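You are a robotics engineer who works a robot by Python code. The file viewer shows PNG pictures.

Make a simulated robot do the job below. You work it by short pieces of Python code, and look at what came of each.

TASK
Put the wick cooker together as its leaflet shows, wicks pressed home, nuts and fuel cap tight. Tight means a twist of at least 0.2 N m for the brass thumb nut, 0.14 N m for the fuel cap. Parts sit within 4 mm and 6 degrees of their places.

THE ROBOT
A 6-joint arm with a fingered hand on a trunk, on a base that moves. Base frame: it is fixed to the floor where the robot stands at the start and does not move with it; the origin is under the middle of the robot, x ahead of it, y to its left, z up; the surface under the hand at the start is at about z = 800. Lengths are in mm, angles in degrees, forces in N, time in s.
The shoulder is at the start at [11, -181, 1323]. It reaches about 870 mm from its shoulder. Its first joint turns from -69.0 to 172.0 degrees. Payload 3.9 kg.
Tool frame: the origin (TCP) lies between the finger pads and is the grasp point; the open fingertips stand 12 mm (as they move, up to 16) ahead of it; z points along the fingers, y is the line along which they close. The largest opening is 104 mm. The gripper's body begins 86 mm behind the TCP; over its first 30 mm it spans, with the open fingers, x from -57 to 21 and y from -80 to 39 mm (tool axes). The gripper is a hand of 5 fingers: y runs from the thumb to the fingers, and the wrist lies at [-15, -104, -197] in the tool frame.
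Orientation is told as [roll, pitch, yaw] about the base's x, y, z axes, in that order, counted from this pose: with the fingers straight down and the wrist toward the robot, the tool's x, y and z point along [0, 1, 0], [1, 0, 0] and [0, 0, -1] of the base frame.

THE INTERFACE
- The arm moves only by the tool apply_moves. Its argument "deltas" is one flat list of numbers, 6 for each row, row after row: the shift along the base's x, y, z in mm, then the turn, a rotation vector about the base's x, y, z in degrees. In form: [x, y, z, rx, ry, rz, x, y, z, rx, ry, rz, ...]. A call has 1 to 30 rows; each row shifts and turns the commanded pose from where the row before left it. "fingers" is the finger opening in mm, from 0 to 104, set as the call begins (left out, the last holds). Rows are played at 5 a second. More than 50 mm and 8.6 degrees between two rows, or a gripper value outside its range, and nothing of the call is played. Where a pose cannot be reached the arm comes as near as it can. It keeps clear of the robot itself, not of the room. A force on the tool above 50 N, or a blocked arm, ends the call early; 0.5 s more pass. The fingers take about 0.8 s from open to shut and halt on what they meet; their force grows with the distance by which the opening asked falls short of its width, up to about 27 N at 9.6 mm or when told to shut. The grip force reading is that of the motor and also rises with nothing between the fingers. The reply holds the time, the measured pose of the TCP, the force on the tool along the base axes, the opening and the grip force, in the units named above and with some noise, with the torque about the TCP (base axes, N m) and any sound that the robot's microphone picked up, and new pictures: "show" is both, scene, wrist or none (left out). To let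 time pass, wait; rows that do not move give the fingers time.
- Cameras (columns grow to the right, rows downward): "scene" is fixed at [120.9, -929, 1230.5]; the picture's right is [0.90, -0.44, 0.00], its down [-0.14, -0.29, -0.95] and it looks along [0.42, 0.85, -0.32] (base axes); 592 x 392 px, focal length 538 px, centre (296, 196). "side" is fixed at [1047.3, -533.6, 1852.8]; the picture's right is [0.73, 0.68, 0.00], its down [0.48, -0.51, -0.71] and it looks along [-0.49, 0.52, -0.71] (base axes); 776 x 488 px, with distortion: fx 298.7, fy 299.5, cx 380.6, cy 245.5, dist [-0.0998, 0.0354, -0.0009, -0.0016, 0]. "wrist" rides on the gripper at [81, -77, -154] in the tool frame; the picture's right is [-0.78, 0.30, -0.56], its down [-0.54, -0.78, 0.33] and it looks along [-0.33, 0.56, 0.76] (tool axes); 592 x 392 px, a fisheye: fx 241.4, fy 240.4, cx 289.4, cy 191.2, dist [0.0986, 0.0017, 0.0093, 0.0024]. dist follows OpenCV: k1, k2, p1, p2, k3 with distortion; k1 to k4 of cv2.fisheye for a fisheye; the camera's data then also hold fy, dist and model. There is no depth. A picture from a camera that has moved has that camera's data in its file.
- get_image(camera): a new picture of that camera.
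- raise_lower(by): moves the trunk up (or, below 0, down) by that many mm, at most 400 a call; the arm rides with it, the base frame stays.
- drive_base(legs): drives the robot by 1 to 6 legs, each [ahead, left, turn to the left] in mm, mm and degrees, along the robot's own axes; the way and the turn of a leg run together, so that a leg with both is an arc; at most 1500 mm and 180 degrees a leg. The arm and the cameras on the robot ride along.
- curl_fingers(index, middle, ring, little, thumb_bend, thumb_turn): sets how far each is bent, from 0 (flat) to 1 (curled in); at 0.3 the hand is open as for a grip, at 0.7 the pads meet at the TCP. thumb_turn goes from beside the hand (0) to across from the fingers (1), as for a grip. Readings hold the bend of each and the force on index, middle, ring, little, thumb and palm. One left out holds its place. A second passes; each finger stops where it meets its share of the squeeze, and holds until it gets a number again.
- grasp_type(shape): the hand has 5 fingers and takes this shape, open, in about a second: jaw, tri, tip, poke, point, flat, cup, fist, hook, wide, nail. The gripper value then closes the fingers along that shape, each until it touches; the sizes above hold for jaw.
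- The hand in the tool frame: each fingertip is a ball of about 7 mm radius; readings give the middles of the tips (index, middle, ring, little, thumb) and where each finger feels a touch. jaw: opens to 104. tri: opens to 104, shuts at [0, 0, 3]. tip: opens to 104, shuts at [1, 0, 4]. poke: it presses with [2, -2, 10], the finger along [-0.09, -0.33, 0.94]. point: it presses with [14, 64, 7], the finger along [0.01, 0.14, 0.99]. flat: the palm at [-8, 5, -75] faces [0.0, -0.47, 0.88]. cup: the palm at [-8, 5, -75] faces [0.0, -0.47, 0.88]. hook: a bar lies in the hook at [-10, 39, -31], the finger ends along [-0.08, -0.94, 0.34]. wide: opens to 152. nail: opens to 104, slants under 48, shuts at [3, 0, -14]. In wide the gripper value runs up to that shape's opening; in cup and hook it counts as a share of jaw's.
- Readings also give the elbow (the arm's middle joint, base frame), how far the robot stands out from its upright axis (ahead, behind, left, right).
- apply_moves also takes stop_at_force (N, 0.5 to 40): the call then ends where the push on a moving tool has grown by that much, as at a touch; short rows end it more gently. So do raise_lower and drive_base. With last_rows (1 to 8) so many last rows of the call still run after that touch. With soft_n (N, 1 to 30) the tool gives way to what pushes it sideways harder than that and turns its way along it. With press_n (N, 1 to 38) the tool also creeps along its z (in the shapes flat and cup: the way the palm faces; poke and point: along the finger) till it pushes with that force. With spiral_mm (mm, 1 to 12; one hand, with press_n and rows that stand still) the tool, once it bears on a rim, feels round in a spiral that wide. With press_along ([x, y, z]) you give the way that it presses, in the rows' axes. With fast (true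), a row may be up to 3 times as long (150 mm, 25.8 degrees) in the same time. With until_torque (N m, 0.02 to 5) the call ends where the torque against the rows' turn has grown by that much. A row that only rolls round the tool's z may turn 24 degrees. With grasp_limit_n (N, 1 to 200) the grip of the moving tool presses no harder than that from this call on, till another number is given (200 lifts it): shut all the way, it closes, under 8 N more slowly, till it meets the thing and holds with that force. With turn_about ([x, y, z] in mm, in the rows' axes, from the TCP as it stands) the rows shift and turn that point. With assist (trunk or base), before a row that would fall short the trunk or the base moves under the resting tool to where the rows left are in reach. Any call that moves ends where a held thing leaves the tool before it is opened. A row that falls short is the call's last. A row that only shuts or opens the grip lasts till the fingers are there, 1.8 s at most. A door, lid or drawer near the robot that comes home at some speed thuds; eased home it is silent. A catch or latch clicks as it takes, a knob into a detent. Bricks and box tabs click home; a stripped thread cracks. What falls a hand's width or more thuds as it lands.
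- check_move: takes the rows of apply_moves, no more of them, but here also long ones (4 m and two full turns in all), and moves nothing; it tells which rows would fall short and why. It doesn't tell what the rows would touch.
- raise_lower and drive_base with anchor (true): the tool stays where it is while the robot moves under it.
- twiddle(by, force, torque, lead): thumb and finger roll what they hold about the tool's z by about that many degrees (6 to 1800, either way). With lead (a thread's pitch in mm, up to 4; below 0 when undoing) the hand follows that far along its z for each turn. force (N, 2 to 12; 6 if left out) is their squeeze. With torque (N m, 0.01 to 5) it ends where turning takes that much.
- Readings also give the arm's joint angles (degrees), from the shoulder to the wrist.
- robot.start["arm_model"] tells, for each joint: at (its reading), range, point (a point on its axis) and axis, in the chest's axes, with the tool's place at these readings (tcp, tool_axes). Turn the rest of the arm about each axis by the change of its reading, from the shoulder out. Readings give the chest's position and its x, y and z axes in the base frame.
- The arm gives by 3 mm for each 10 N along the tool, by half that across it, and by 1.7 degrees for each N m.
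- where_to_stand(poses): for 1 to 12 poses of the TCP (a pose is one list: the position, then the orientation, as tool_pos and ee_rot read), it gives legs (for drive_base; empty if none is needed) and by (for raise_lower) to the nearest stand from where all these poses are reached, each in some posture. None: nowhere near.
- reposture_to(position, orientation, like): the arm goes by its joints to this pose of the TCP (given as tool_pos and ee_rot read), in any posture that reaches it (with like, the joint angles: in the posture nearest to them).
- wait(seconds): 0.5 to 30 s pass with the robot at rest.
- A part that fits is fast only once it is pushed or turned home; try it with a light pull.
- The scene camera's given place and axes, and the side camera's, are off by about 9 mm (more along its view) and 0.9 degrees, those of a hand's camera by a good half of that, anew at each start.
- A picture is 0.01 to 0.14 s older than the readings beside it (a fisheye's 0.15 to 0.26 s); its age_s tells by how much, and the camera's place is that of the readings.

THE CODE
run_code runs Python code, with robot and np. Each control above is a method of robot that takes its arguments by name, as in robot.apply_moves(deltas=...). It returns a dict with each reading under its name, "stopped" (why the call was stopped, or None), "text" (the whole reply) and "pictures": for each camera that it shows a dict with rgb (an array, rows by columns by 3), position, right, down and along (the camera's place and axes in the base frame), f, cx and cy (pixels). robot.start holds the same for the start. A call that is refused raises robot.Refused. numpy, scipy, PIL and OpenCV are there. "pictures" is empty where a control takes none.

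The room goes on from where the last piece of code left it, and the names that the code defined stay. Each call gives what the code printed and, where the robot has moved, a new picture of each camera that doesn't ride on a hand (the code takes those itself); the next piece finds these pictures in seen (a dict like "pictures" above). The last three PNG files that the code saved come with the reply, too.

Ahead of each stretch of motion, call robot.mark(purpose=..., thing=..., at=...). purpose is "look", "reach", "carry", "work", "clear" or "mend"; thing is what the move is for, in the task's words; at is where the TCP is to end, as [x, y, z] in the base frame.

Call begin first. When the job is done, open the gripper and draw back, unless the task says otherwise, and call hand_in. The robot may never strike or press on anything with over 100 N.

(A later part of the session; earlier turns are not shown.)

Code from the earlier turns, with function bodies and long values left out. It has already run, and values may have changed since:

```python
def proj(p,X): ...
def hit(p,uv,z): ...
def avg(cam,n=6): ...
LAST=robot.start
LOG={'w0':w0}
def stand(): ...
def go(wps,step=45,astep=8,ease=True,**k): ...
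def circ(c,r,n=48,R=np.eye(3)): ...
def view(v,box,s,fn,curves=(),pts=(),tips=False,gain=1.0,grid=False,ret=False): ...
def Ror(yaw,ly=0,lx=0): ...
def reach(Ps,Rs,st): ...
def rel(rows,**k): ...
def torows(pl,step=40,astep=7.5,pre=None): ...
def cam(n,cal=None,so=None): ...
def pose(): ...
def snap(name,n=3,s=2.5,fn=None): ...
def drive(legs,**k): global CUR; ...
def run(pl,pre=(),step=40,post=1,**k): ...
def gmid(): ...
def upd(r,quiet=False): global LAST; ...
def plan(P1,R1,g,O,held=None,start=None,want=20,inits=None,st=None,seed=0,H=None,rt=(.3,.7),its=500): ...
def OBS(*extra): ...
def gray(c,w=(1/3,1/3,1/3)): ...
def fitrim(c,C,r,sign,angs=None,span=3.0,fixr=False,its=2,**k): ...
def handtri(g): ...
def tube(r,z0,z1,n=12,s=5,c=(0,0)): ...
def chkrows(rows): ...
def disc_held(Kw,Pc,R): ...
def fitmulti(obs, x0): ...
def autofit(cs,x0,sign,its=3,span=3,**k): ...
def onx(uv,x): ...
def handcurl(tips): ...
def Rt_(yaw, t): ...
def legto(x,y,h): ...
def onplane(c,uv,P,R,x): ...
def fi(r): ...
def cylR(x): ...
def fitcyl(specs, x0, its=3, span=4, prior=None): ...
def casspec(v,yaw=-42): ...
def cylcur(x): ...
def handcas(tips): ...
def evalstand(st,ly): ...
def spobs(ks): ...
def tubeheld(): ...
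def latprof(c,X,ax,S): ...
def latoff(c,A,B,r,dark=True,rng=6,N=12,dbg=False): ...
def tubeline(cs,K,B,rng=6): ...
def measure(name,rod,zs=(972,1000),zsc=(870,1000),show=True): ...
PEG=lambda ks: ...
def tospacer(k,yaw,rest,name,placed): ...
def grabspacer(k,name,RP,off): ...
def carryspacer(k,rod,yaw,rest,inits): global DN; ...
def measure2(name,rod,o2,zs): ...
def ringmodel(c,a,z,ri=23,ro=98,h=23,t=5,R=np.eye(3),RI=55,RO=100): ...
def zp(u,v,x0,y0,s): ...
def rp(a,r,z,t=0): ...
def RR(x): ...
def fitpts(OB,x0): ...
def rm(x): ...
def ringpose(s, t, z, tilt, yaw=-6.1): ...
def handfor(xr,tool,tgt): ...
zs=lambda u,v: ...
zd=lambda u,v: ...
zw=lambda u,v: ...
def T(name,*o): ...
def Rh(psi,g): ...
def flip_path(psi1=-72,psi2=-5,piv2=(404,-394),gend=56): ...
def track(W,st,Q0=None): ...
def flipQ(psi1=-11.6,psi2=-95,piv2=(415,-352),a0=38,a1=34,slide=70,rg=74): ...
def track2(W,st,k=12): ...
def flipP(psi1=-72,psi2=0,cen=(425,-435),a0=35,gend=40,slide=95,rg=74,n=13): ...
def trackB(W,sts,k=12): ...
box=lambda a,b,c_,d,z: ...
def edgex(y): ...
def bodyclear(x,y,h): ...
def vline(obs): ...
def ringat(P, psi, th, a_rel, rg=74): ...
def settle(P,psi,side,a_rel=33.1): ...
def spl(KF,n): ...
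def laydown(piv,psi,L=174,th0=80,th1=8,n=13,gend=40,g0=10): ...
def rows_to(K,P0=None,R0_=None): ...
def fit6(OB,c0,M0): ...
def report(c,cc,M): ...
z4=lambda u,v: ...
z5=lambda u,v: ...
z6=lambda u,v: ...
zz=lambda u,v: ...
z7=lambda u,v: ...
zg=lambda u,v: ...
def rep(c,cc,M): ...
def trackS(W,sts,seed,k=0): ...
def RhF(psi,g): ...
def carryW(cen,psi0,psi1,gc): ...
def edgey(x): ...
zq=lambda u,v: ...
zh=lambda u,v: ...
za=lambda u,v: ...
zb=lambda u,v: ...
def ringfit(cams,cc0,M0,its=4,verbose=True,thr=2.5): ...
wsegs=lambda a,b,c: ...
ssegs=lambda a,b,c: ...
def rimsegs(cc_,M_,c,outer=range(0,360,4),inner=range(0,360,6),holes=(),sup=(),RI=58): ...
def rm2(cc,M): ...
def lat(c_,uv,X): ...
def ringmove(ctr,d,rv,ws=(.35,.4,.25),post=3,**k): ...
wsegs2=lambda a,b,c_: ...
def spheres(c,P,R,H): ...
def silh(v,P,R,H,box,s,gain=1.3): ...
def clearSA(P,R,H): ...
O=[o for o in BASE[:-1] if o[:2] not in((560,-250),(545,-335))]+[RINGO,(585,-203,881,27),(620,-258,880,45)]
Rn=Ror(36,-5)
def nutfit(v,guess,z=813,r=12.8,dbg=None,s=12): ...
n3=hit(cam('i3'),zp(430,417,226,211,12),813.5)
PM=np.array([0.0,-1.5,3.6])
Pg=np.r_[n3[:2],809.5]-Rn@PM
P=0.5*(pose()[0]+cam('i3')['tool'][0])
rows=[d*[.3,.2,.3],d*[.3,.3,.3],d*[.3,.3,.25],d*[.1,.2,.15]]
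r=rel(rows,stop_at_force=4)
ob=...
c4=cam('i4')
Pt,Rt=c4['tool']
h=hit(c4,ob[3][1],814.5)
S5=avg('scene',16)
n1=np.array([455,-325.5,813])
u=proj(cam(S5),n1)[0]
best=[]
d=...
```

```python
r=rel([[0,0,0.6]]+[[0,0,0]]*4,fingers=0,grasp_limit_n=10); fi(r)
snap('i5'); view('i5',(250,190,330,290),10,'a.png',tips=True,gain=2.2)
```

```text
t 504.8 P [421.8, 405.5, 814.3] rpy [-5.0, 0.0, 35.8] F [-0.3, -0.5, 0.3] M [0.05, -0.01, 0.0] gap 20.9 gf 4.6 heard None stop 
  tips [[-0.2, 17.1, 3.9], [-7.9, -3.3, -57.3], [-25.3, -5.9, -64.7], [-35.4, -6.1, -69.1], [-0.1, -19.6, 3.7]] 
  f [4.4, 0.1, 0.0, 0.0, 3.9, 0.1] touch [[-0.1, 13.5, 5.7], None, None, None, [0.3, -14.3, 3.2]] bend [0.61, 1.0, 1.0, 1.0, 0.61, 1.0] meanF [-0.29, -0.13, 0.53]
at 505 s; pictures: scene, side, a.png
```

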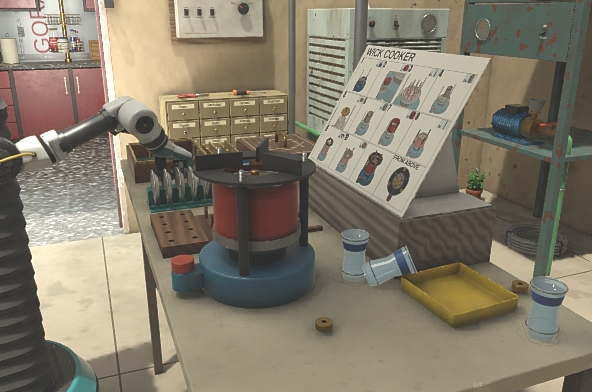

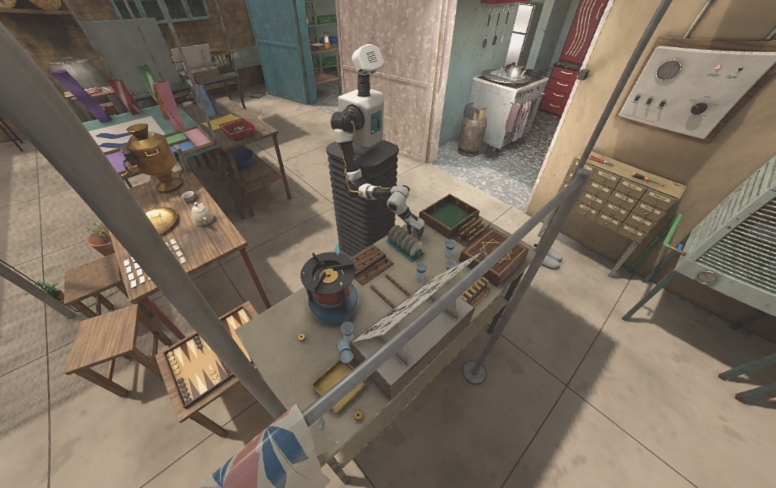

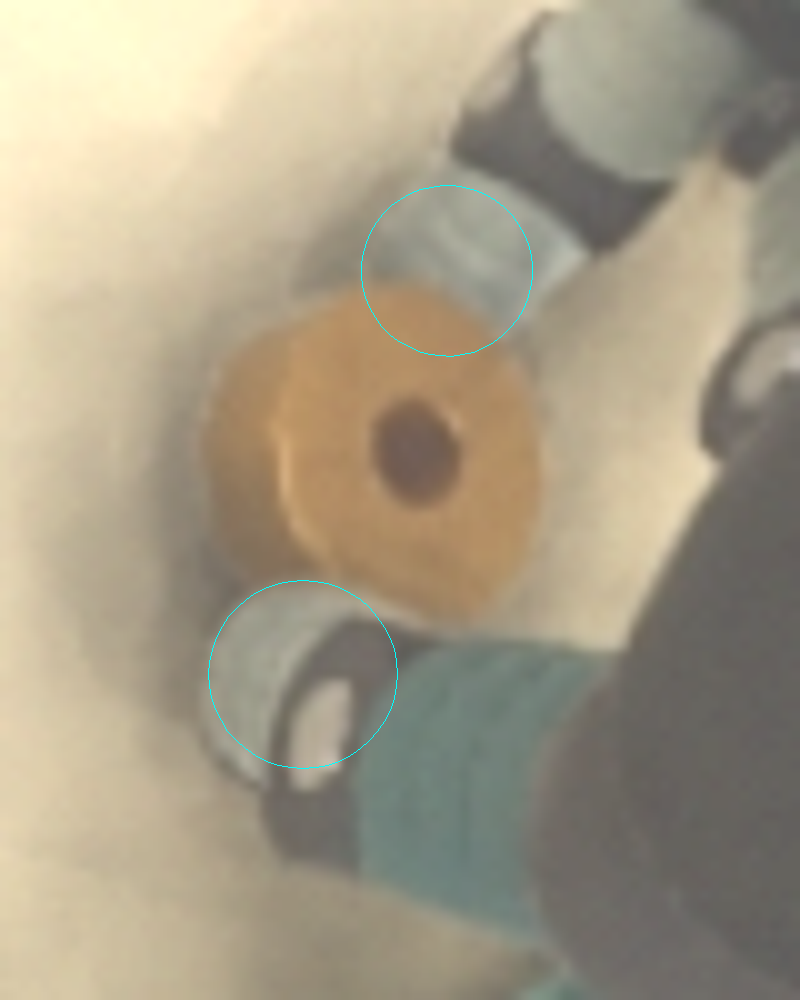

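```python
O=[o for o in O if not (o[2]==902)]+[(353+29*i,323-2.6*i,897,47) for i in range(6)]
P,R=pose()
NB=np.array([0.4,-1.3,-2.3])+14.6*(R.T@[0,0,-1.]); print('nut bottom in tool',NB.round(1))
RC=Ror(-30,-5)
PC1=np.array([392,-62,1025.5+27])-RC@NB; print(PC1)
st=stand()
print(track([(PC1-[0,0,35],Ror(y)) for y in (-30,-45,-60,-75,-90,-105)],st).round())
pre=[[0,0.5,6],[0,1.5,18],[0,2,30]]
pl=plan(PC1,RC,26,O,start=(P+np.sum(pre,0),R),inits=[([415,380,1020],[395,60,1120])],want=35)
if pl['ok']:
    robot.mark(purpose='carry',thing='brass thumb nut',at=[392,-62,1037])
    r=run(pl,pre=pre,post=2); fi(r)
    snap('i6',fn='a.png',s=2)
    view('i6',(220,190,330,290),9,'b.png',tips=True,gain=1.5,curves=[circ([392,-62,1025.5],4),circ([392,-62,1011],4)])
```

```text
nut bottom in tool [ 1.7 -1.3 12.2]
[ 392.8  -63.2 1064.8]
[[ 15.  71.   0.  76.  54. -66.  24.   1.]
 [ 20.  66.   0.  77.  39. -75.  38.   6.]
 [ 27.  58.   0.  74.  25. -84.  48.  14.]
 [ 35.  51.   0.  68.  11. -91.  56.  21.]
 [ 44.  46.   0.  59.  -2. -95.  64.  20.]
 [ 53.  41.   0.  46. -13. -97.  74.  18.]]
plan: length 567 shortfall 0.0 reach margin -99 zmax 1077 [ 14  27  40  64  92 119 167 115  75  38  31  27]
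at 505 s; pictures: none, as the robot has not moved
```

```python
for ly in (0,-5):
  for z in (1028,1065):
    W_=[(np.array([392,-62,z]),Ror(y,ly)) for y in (-105,-90,-75,-60,-45,-30,-15)]
    print(ly,z); print(track(W_,st).round().astype(int))
m,Q=reach(pl['Ps'][::12],pl['Rs'][::12],st); print(np.c_[pl['Ps'][::12],Q,m].round().astype(int))
print(chkrows(pre_rows:=[list(r)+[0]*3 for r in pre]+list(torows(pl))))
```

```text
0 1028
[[ 53  41   0  47 -12 -98  74  17]
 [ 43  46   0  60  -1 -96  65  19]
 [ 35  51   0  69  11 -91  57  21]
 [ 26  58   0  75  25 -84  49  14]
 [ 19  66   0  78  40 -74  39   6]
 [ 14  72   0  77  54 -66  25   0]
 [ 17  72   0  72  66 -64   3   0]]
0 1065
[[  57   42    0   47  -15 -100   71   15]
 [  48   46    0   60   -3  -99   62   16]
 [  40   52    0   69   10  -95   53   20]
 [  31   59    0   75   25  -88   46   13]
 [  24   67    0   78   40  -79   37    5]
 [  19   73    0   77   55  -71   23   -1]
 [  23   73    0   72   66  -70    3   -1]]
-5 1028
[[ 60  39   0  35 -19 -95  71  20]
 [ 49  43   0  52  -8 -95  60  20]
 [ 40  48   0  63   4 -93  51  22]
 [ 32  54   0  71  17 -87  43  18]
 [ 24  61   0  76  31 -79  35  11]
 [ 17  68   0  78  46 -70  23   4]
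 [ 15  72   0  75  61 -64   6   0]]
-5 1065
[[ 64  40   0  35 -21 -98  69  17]
 [ 54  43   0  52 -10 -98  57  17]
 [ 45  48   0  63   2 -96  48  19]
 [ 37  54   0  72  16 -91  40  18]
 [ 29  62   0  77  31 -84  32  10]
 [ 22  69   0  78  47 -75  22   3]
 [ 20  73   0  76  61 -69   5  -1]]
[[ 422  410  868   15    7    0  105   22  -85  -27   15]
 [ 424  412  895   17    7    0  107   21  -89  -25   15]
 [ 425  405  921   19    8    0  109   21  -92  -22   17]
 [ 425  387  945   20   11    0  112   22  -95  -17   20]
 [ 423  361  967   21   17    0  114   25  -97  -11   18]
 [ 419  326  987   21   25    0  116   29  -97   -4   18]
 [ 415  286 1006   20   34    0  117   35  -94    4   21]
 [ 410  240 1022   17   46    0  116   42  -89   12   26]
 [ 406  193 1037   13   59    0  115   48  -82   20   13]
 [ 401  145 1049    6   74    0  112   55  -71   28   -2]
 [ 397   98 1059   -8   94    0  107   65  -53   38  -99]
 [ 395   55 1067    1   84    0  102   62  -63   33  -99]
 [ 393   17 1072    3   84    0   96   62  -63   32  -99]
 [ 392  -14 1076    3   85    0   90   63  -63   31  -13]
 [ 392  -38 1077   16   74    0   84   53  -73   24   -2]
 [ 393  -54 1075   22   70    0   80   49  -76   21    2]
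 [ 393  -62 1069   24   69    0   78   46  -76   21    3]]
would fall short: row 13, 14, 15, 16, 17 (row 13: the arm can't take that pose from this posture; short by 26.0 mm and 3.0 degrees; another posture of the arm reaches the last pose; with assist the robot looks for a place from which the rows are in reach)
at 505 s; pictures: scene, side
```

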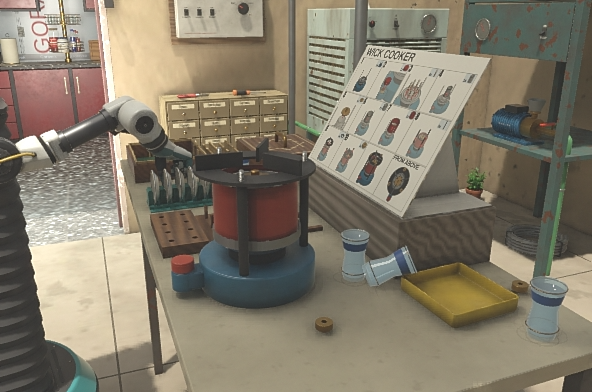

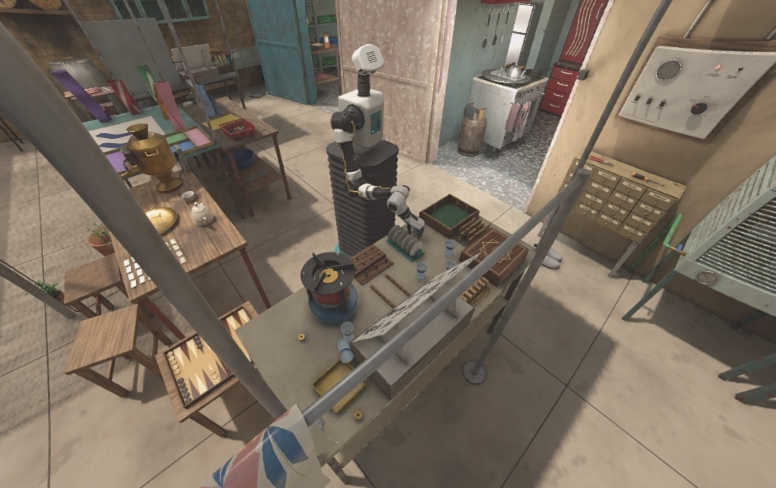

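```python
sts=[(x,y,h,t) for x in (-140,-100,-60,-20) for y in range(200,500,40) for h in (-25,-15,-5,5) for t in (-63,25) if bodyclear(x,y,h)>40]
print(len(sts))
yaws=list(range(-105,31,15))
def win(p,ly=0,n=4):
    o=trackB([(np.array(p,float),Ror(y,ly)) for y in yaws],sts,4); m=o[:,:,7]
    w=np.array([m[i:i+n].min(0) for i in range(len(yaws)-n+1)]); return w,o
wC,oC=win([392,-62,1040],-3); wA,oA=win([376,-210,1040]); wB,oB=win([512,-150,1040]); w1,o1=win([455,-325,814],n=1)
sc_=np.min([wC.max(0),wA.max(0),w1.max(0)],0)
for i in np.argsort(-sc_)[:8]: print(sts[i],sc_[i].round(),'\n C',oC[:,i,7].round().astype(int),'\n A',oA[:,i,7].round().astype(int),'\n B',oB[:,i,7].round().astype(int),'\n n1',o1[:,i,7].round().astype(int))
print(yaws)
```

```text
256
(-100, 200, 5, 25) 11.0 
 C [-99 -99   4   7   8  11  16  19  23  27] 
 A [-99 -99   5  11  18  26  14   3  -2   1] 
 B [13 16 20 24 27 30 33 34 34 31] 
 n1 [-99 -99 -99  18  29  33  29 -99 -99 -99]
(-20, 240, -5, 25) 10.0 
 C [-99  -1  -3  -3  -1   3  10  17  18  20] 
 A [-99   1   6  12  19  25  14   4   1   5] 
 B [ 8 13 17 18 20 24 28 29 28 25] 
 n1 [-99 -99  26  33  35  37  40  18 -99 -99]
(-20, 280, -5, 25) 9.0 
 C [-99   0   5   6   9  14  17  19  20  23] 
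 A [-99   3   9  16  26  16   4  -4  -2   4] 
 B [11 15 20 24 26 29 31 32 31 27] 
 n1 [-99 -99 -99  10  22  19 -99 -99 -99 -99]
(-140, 240, 5, -63) 7.0 
 C [-99 -99 -99   2   4   6   8  11  16  19] 
 A [-99 -99   2   6  12  21  13   7   6   9] 
 B [-99  20  21  24  26  28  29  29  28  26] 
 n1 [-99 -99 -99 -99  20  22 -99 -99 -99 -99]
(-100, 240, -5, -63) 7.0 
 C [-99 -99   3   5   6   8   7   7   7   8] 
 A [-99   0   4   7  10  14  19  23  24  21] 
 B [-99  18  21  23  24  27  27  26  25  23] 
 n1 [-99 -99 -99  18  29  31  21 -99 -99 -99]
(-140, 200, 5, -63) 7.0 
 C [-99 -99 -99   2   5   6   7   8  11  13] 
 A [-99 -99 -99   3   8  15  22  14  10  12] 
 B [-99  17  18  21  24  25  26  27  26  24] 
 n1 [-99 -99   4  31  39  41  38  27 -99 -99]
(-100, 200, -5, -63) 4.0 
 C [-99 -99  -1  -2  -1   1   5   6   5   4] 
 A [-99 -99   2   5   7  10  14  19  21  19] 
 B [ 9 15 18 18 19 21 25 24 23 21] 
 n1 [-99 -99  22  32  33  36  39  35 -99 -99]
(-60, 280, -5, -63) 4.0 
 C [-99 -99 -99   2   3   3   4   8  13  16] 
 A [-99 -99   1   5  11  20  16  11  10  14] 
 B [10 13 16 19 21 23 23 24 22 19] 
 n1 [-99 -99  16  32  37  38  29 -99 -99 -99]
[-105, -90, -75, -60, -45, -30, -15, 0, 15, 30]
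at 505 s; pictures: none, as the robot has not moved
```

```python
tgt=(-100,205,5.2); st2=(*tgt,25)
RC=Ror(30,-5); PC1=np.array([392,-62,1025.5+27])-RC@NB
P,R=pose()
rows=[[0,0.5,6],[0,1.5,16],[0,2,30],[-2,0,38],[-4,-3,38],[-4,-5,28],[-2,-3,12]]
Pl=P+np.sum(rows,0); Pd=Pl+[tgt[0]-st[0],tgt[1]-st[1],88]; print(Pl,Pd)
print(track([(Pd,R),(PC1,RC)]+[(PC1-[0,0,38],Ror(y)) for y in (30,15,0,-15,-30)],st2).round().astype(int))
print(chkrows([r+[0,0,0] for r in rows]))
robot.mark(purpose='carry',thing='brass thumb nut',at=[392,-62,1037])
r=rel(rows); fi(r)
snap('i6'); view('i6',(250,190,330,290),10,'a.png',tips=True,gain=1.5)
```

```text
[409.8 398.5 982.3] [ 406.8   17.  1070.3]
[[  23   13    0  117   27 -103  -18   12]
 [  15   34    0  119   42  -91   -7   24]
 [  12   35    0  115   46  -85   -7   29]
 [  11   29    0  117   32  -87    5   27]
 [  12   21    0  118   16  -91   14   24]
 [  14   13    0  116    0  -95   21   20]
 [  16    6    0  112  -14  -97   29   14]]
every row is in reach
t 506.6 P [412.5, 398.7, 981.4] rpy [-5.0, 0.0, 35.8] F [0.1, -0.6, -0.1] M [0.01, 0.01, -0.03] gap 21.0 gf 4.7 heard None stop 
  tips [[-0.6, 17.8, 4.2], [-7.9, -3.3, -57.3], [-24.9, -5.3, -63.9], [-37.8, -5.3, -69.5], [-0.7, -19.2, 2.9]] 
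  f [3.5, 0.1, 0.1, 0.0, 3.5, 0.0] touch [[-0.8, 13.4, 4.7], None, None, None, [2.1, -12.9, 2.4]] bend [0.61, 1.0, 1.0, 1.0, 0.61, 1.0] meanF None
at 507 s; pictures: scene, side, a.png
```

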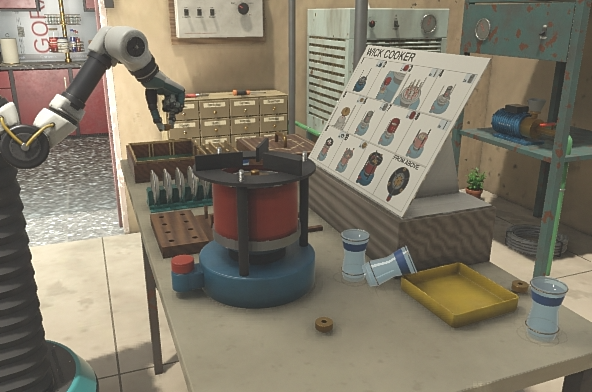

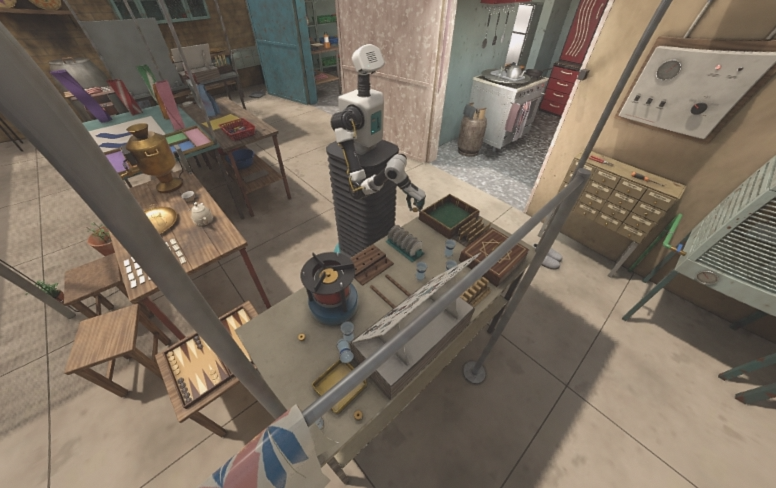

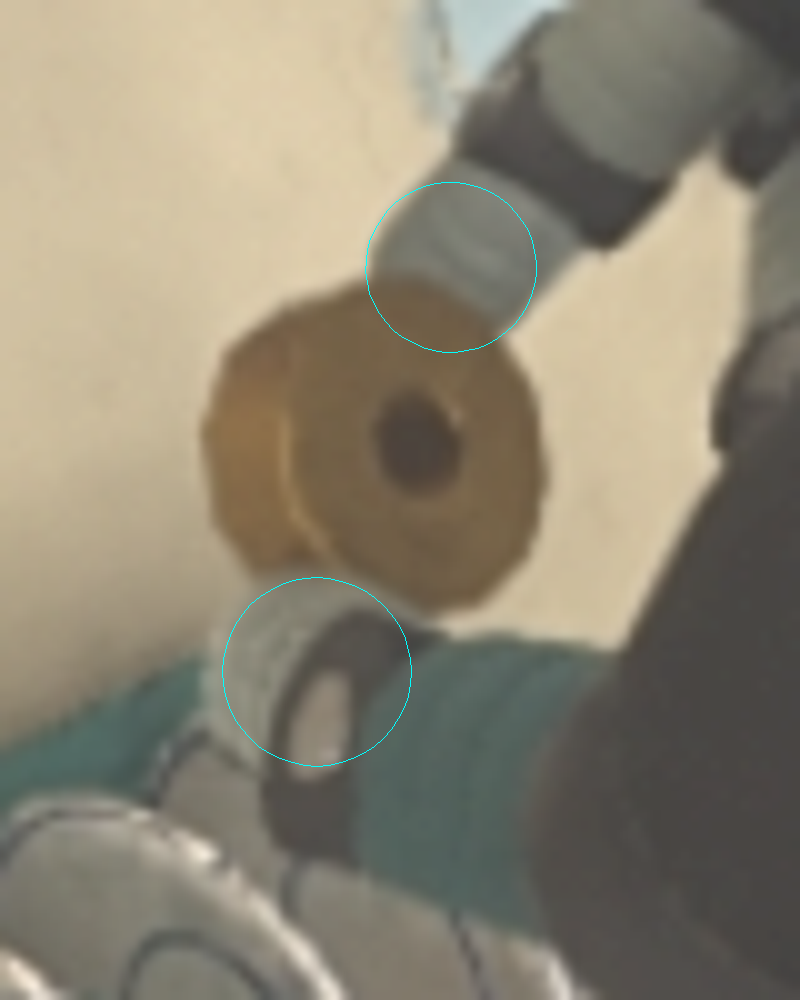

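```python
r=upd(robot.raise_lower(by=88))
if not r['stopped']:
    r=drive([legto(*tgt)]); fi(r)
    snap('i7',fn='a.png',s=2)
    u=proj(cam('i7'),[392,-62,1025.5])[0]; print(u)
    view('i7',(u[0]-40,u[1]-40,u[0]+40,u[1]+40),10,'b.png',gain=1.5,curves=[circ([392,-62,1025.5],4),circ([392,-62,1011],4)])
```

```text
t 508.2 P [410.0, 398.6, 1066.9] rpy [-4.9, 0.1, 35.8] F [0.0, 1.1, -0.2] M [0.0, -0.03, 0.03] gap 21.0 gf 4.4 heard None stop 
t 511.8 P [408.1, 16.4, 1067.8] rpy [-4.9, 0.0, 35.7] F [0.1, -1.3, -1.0] M [0.01, 0.0, 0.01] gap 20.4 gf 4.3 heard None stop 
(-101.8, 204.0, 4.9, 25.299999999999955)
  tips [[-0.7, 18.7, 3.6], [-8.0, -3.0, -55.3], [-24.9, -5.3, -63.9], [-37.8, -5.3, -69.5], [-1.0, -19.2, 3.2]] 
  f [3.6, 0.0, 0.0, 0.1, 3.4, 0.0] touch [[-0.7, 13.3, 5.0], None, None, None, [0.9, -12.9, 3.4]] bend [0.61, 0.99, 1.0, 1.0, 0.62, 1.0] meanF None
[284.3 323.4]
at 512 s; pictures: scene, side, a.png, b.png
```

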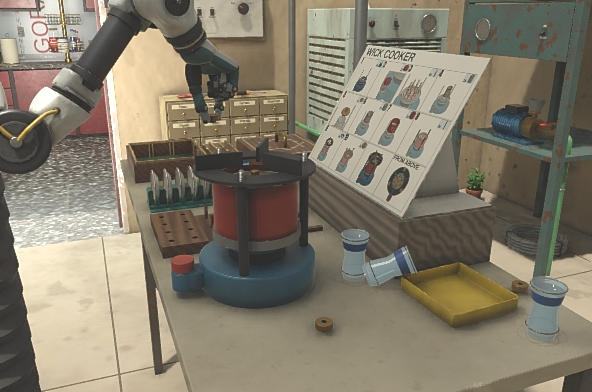

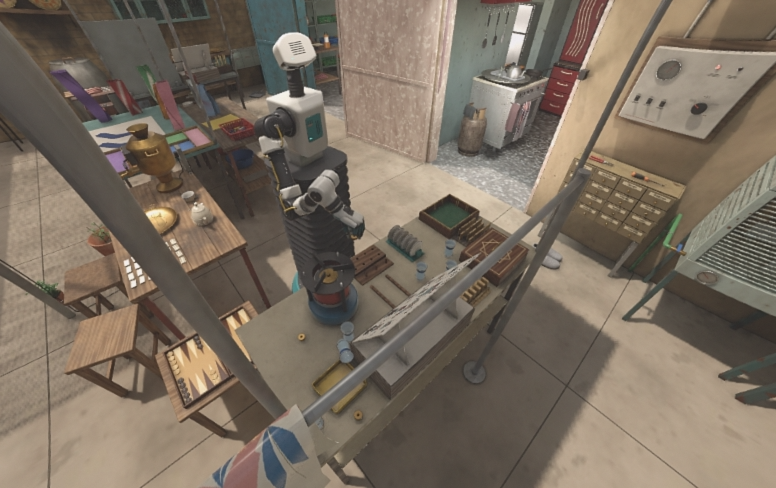

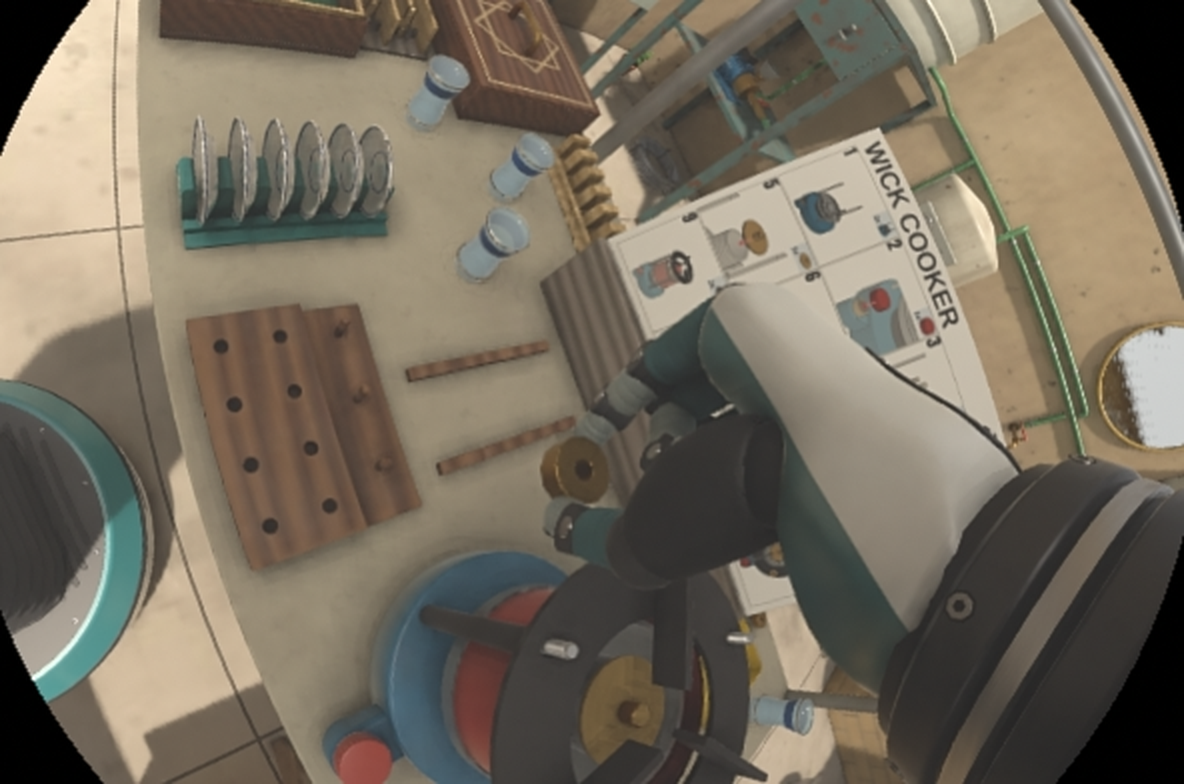

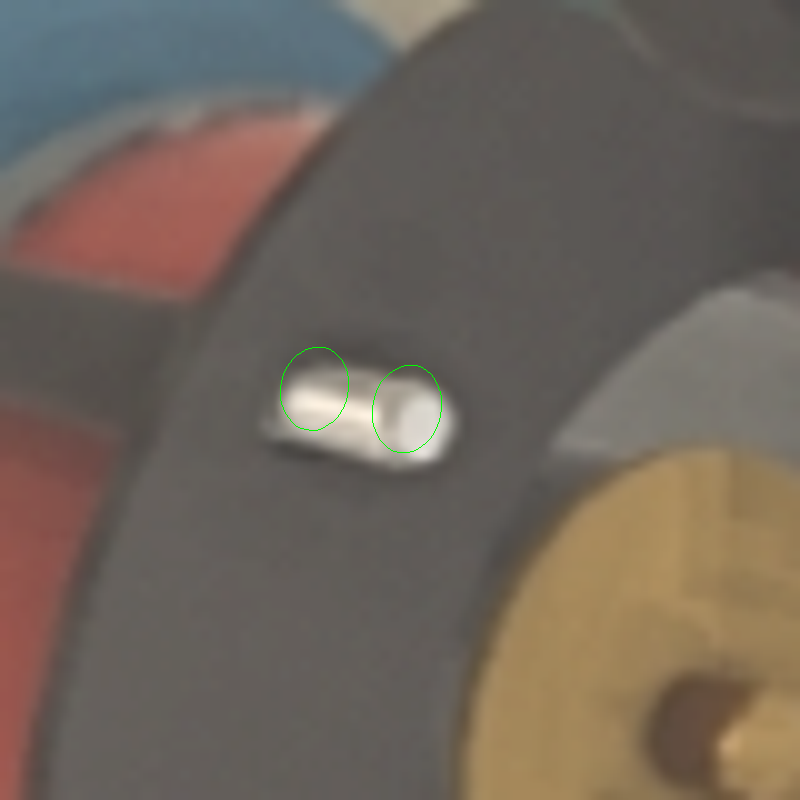

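```python
uC7=zp(425,425,244,283,10)
for z in (1024,1025.5,1027,1028.5): print(hit(cam('i7'),uC7,z).round(1))
S6=avg('scene',16); P,R=pose(); u=proj(cam(S6),P)[0]
nt=P+R@np.array([0.4,-0.5,-2.3])
view(S6,(u[0]-22,u[1]-20,u[0]+22,u[1]+16),24,'a.png',gain=1.6)
view(S6,(u[0]-22,u[1]-20,u[0]+22,u[1]+16),24,'b.png',gain=1.6,curves=[circ(nt,13),circ(nt-[0,0,10],13),circ(nt-[0,0,14.6],7)])
u=proj(cam(S6),[392,-62,1025.5])[0]
view(S6,(u[0]-50,u[1]-20,u[0]+50,u[1]+40),11,'c.png',gain=1.6,curves=[circ([392,-62,1025.5],4),circ([376.3,-210,1025.5],4),circ([376.3,-210,1011],4)])
```

```text
[ 393.7  -65.4 1024. ]
[ 392.8  -64.5 1025.5]
[ 392.   -63.6 1027. ]
[ 391.2  -62.7 1028.5]
at 512 s; pictures: a.png, b.png, c.png
```

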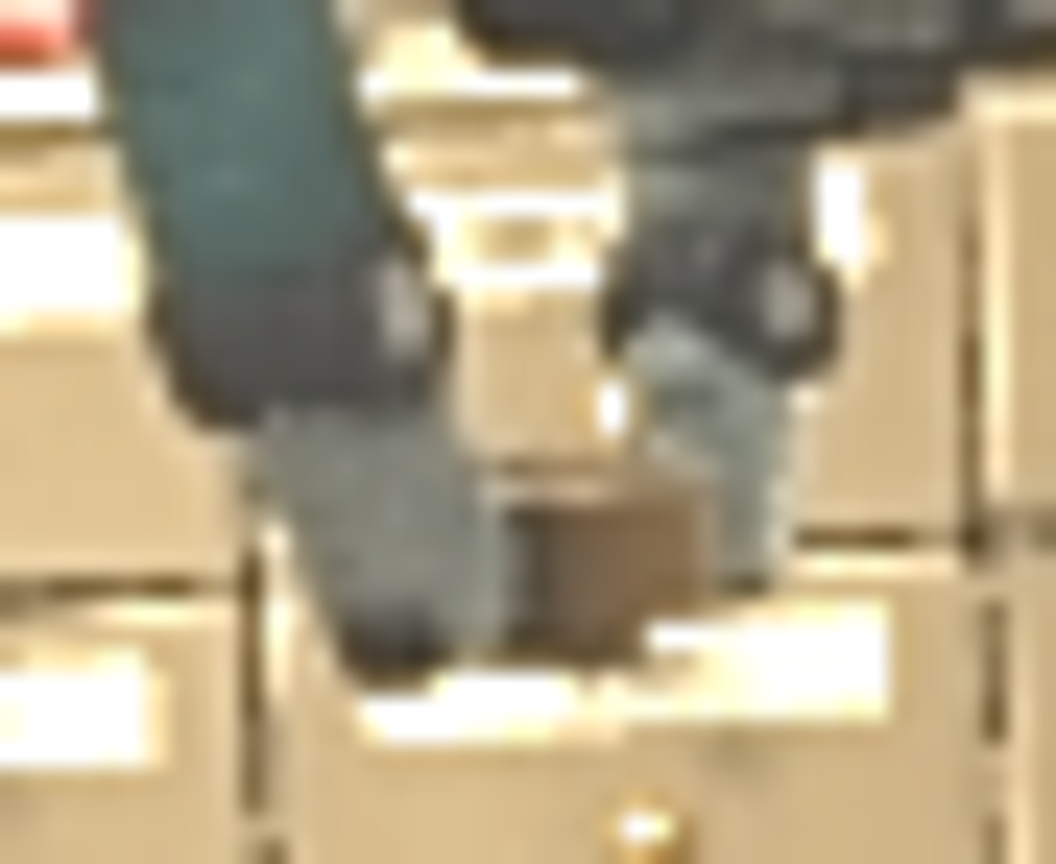

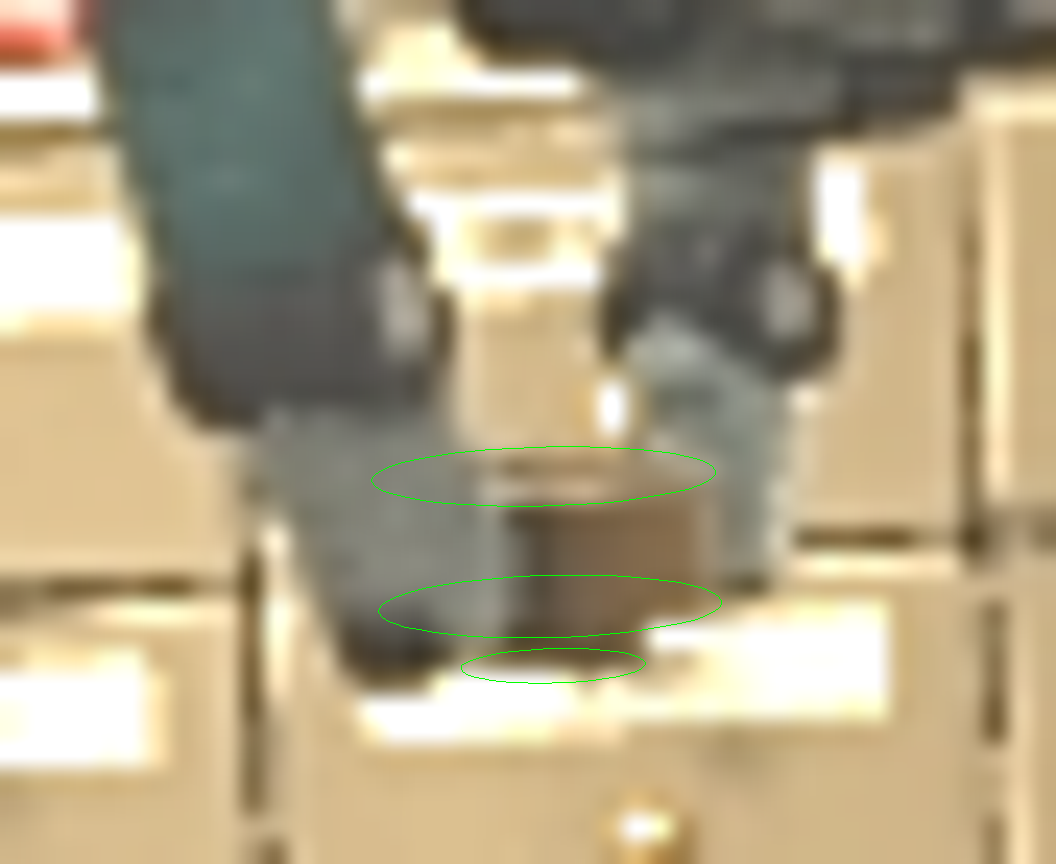

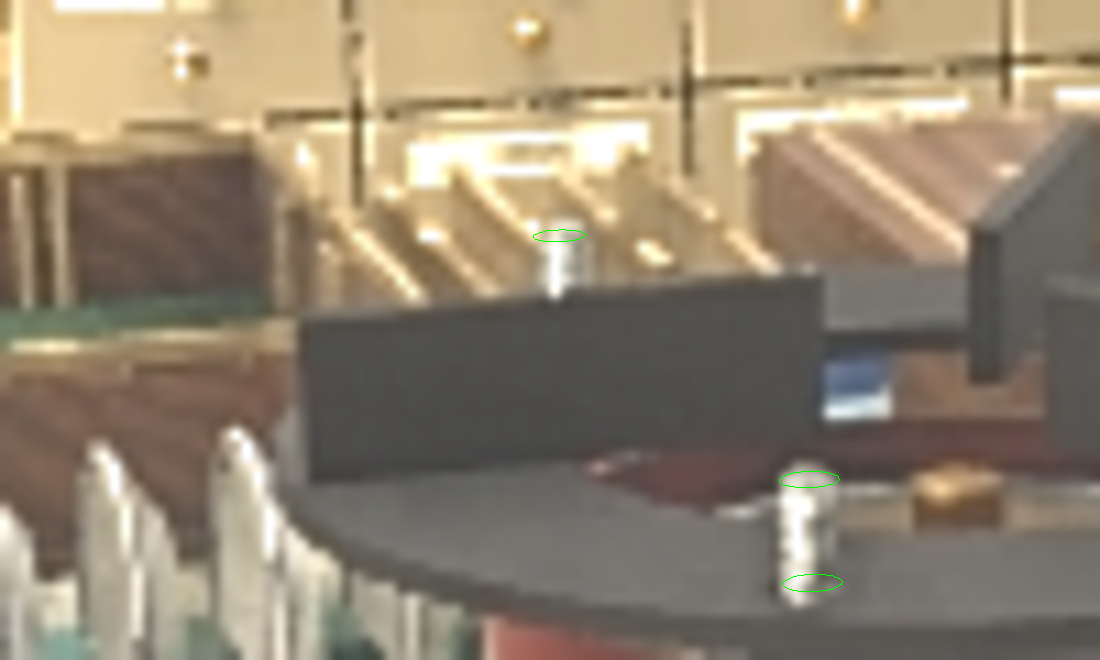

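```python
NT=np.array([0.2,-0.6,-2.0]); P,R=pose(); ax_t=np.array([np.sin(np.radians(5)),0,np.cos(np.radians(5))]); NB=NT+13.5*ax_t
RC=Ror(30,-5); PC1=np.array([392.2,-63.8,1026.7+22])-RC@NB; print(PC1)
r=go([(PC1,RC)],step=30)
snap('i8'); S7=avg('scene',16)
u=proj(cam('i8'),[392.2,-63.8,1026.7])[0]; print(u)
P,R=cam('i8')['tool']; nt=P+R@NT
view('i8',(235,200,325,280),11,'a.png',gain=1.5,curves=[circ([392.2,-63.8,1026.7],4),circ(nt,13),circ(nt,4.3),circ(nt-[0,0,9.5],13)])
u=proj(cam(S7),[392,-62,1040])[0]; print(u)
view(S7,(u[0]-22,u[1]-26,u[0]+22,u[1]+16),22,'b.png',gain=1.3,curves=[circ([392.2,-63.8,1026.7],4),circ(nt,13),circ(nt-[0,0,9.5],13),circ(nt-[0,0,13.5],7)])
view(S7,(u[0]-22,u[1]-26,u[0]+22,u[1]+16),22,'c.png',gain=1.1)
```

```text
[ 392.9  -63.8 1060.2]
t 513.1 P [393.2, -63.4, 1060.2] rpy [-4.9, 0.2, 30.1] F [0.7, -0.5, 0.0] M [0.05, 0.01, 0.01] gap 23.4 gf 4.4 heard None stop 
[265.5 240.4]
[218.  139.7]
at 513 s; pictures: scene, side, a.png, b.png, c.png
```

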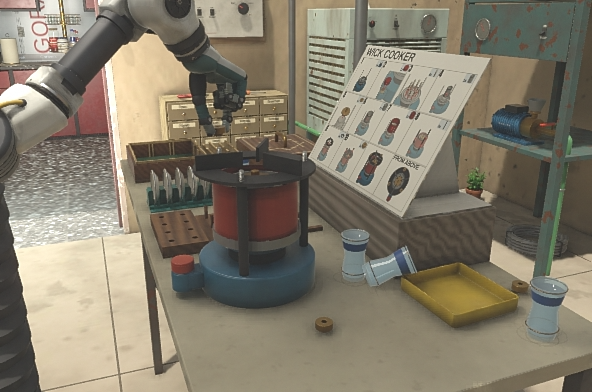

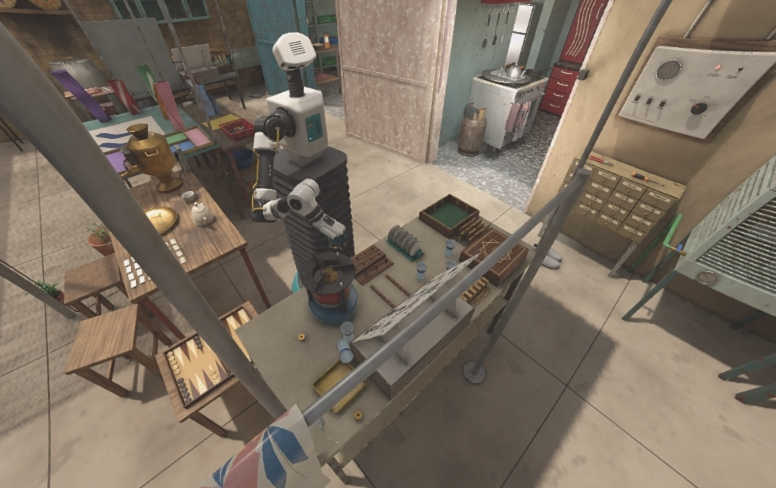

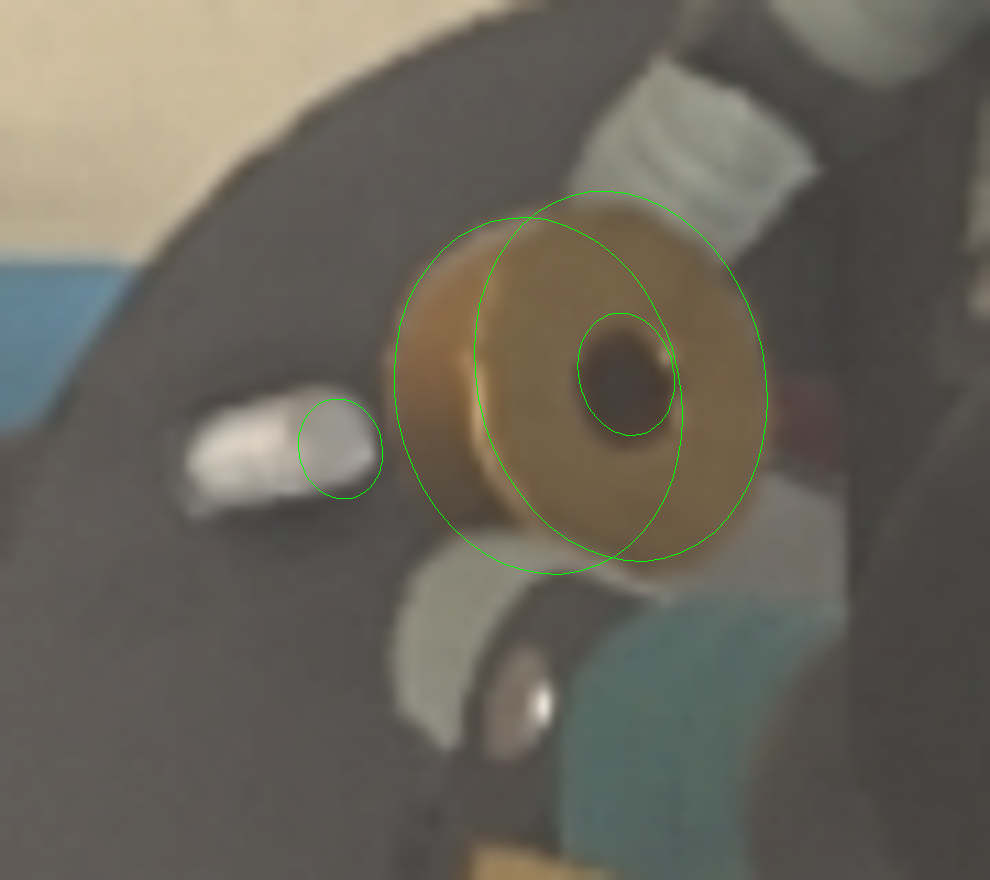

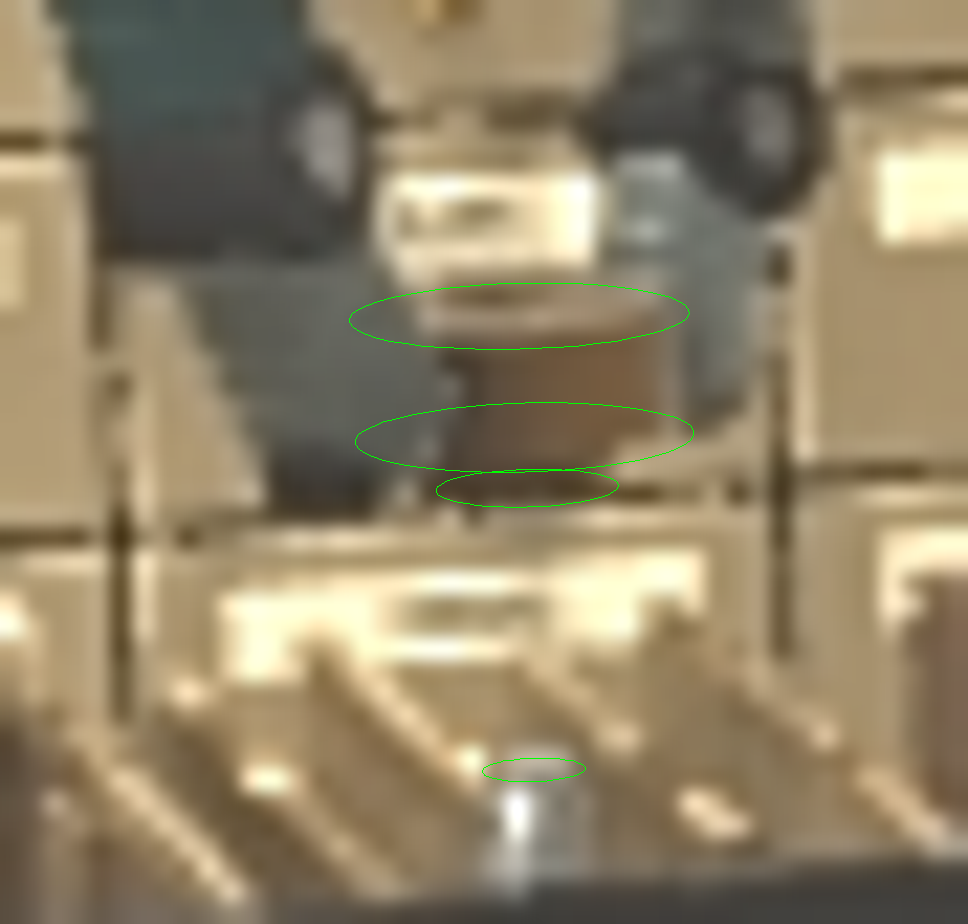

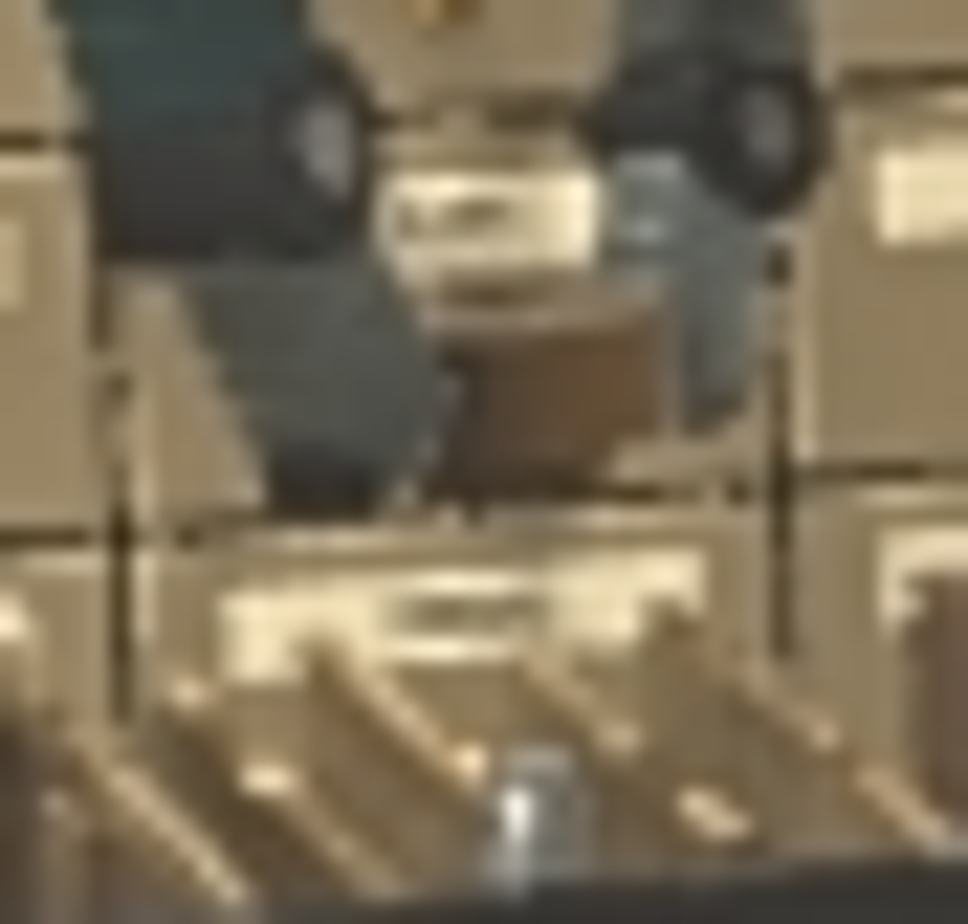

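```python
c8=cam('i8'); s7=cam(S7)
Xn=T('nut top',(c8,zp(625,386,235,200,11)),(s7,zp(503,311,196,113,22)))
Xr=T('rod top',(c8,zp(338,440,235,200,11)),(s7,zp(537,762,196,113,22)))
Xr2=T('rod top 3',(c8,zp(338,440,235,200,11)),(s7,zp(537,762,196,113,22)),(cam('i7'),uC7))
P,R=c8['tool']; print('nut in tool',(R.T@(Xn-P)).round(1),'tool',P.round(1),'d',(Xr-Xn).round(1))
print(LAST['fingertips'],LAST.get('touch'))
print(hit(c8,zp(625,386,235,200,11),P[2]+2).round(1),hit(c8,zp(338,440,235,200,11),1026.7).round(1))
```

```text
nut top [ 392.6  -64.1 1062.6] [[0.6, -0.2], [-0.2, 0.2]]
rod top [ 393.6  -63.4 1026.5] [[1.0, -0.4], [-0.5, 0.3]]
rod top 3 [ 393.1  -63.7 1026.6] [[0.8, 0.2], [-0.7, 0.4], [0.5, -0.7]]
nut in tool [-0.3 -1.1 -2.2] tool [ 393.5  -63.4 1060.5] d [  0.9   0.7 -36.1]
[[0.4, 17.3, 4.4], [-8.0, -3.0, -55.3], [-24.9, -5.3, -63.9], [-36.1, -7.7, -69.6], [-0.1, -19.7, 2.8]] [[-0.1, 12.1, 3.2], None, None, None, [0.6, -15.4, 3.3]]
[ 392.2  -64.  1062.5] [ 392.4  -63.1 1026.7]
at 513 s; pictures: none, as the robot has not moved
```

```python
robot.mark(purpose='carry',thing='brass thumb nut',at=[393,-63,1035])
r=rel([[0.7,0.8,-8],[0,0,-7],[0,0,-4]]+[[0,0,-1.5]]*8,stop_at_force=3.5); fi(r); print(r['stopped'])
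snap('i9'); S8=avg('scene',12); P,R=cam('i9')['tool']; nt=P+R@NT
view('i9',(235,200,325,280),11,'a.png',gain=1.5,curves=[circ(Xr2,4),circ(nt,13),circ(nt,4.3),circ(nt-[0,0,9.5],13)])
view(S8,(196,123,240,165),22,'b.png',gain=1.3,curves=[circ(Xr2,4),circ(nt,13),circ(nt-[0,0,9.5],13),circ(nt-[0,0,13.5],7)])
```

```text
t 515.8 P [392.7, -62.9, 1029.9] rpy [-5.2, 0.0, 30.1] F [-0.5, 0.0, -0.9] M [0.0, 0.0, -0.02] gap 23.4 gf 4.5 heard None stop 
  tips [[0.4, 17.3, 4.4], [-8.0, -3.0, -55.3], [-24.9, -5.3, -63.9], [-36.1, -7.7, -69.6], [-0.1, -19.7, 2.8]] 
  f [3.7, 0.0, 0.0, 0.2, 3.8, 0.0] touch [[-1.5, 11.9, 4.2], None, None, None, [1.0, -14.6, 3.3]] bend [0.62, 0.99, 1.0, 1.0, 0.61, 1.0] meanF None
None
at 516 s; pictures: scene, side, a.png, b.png
```

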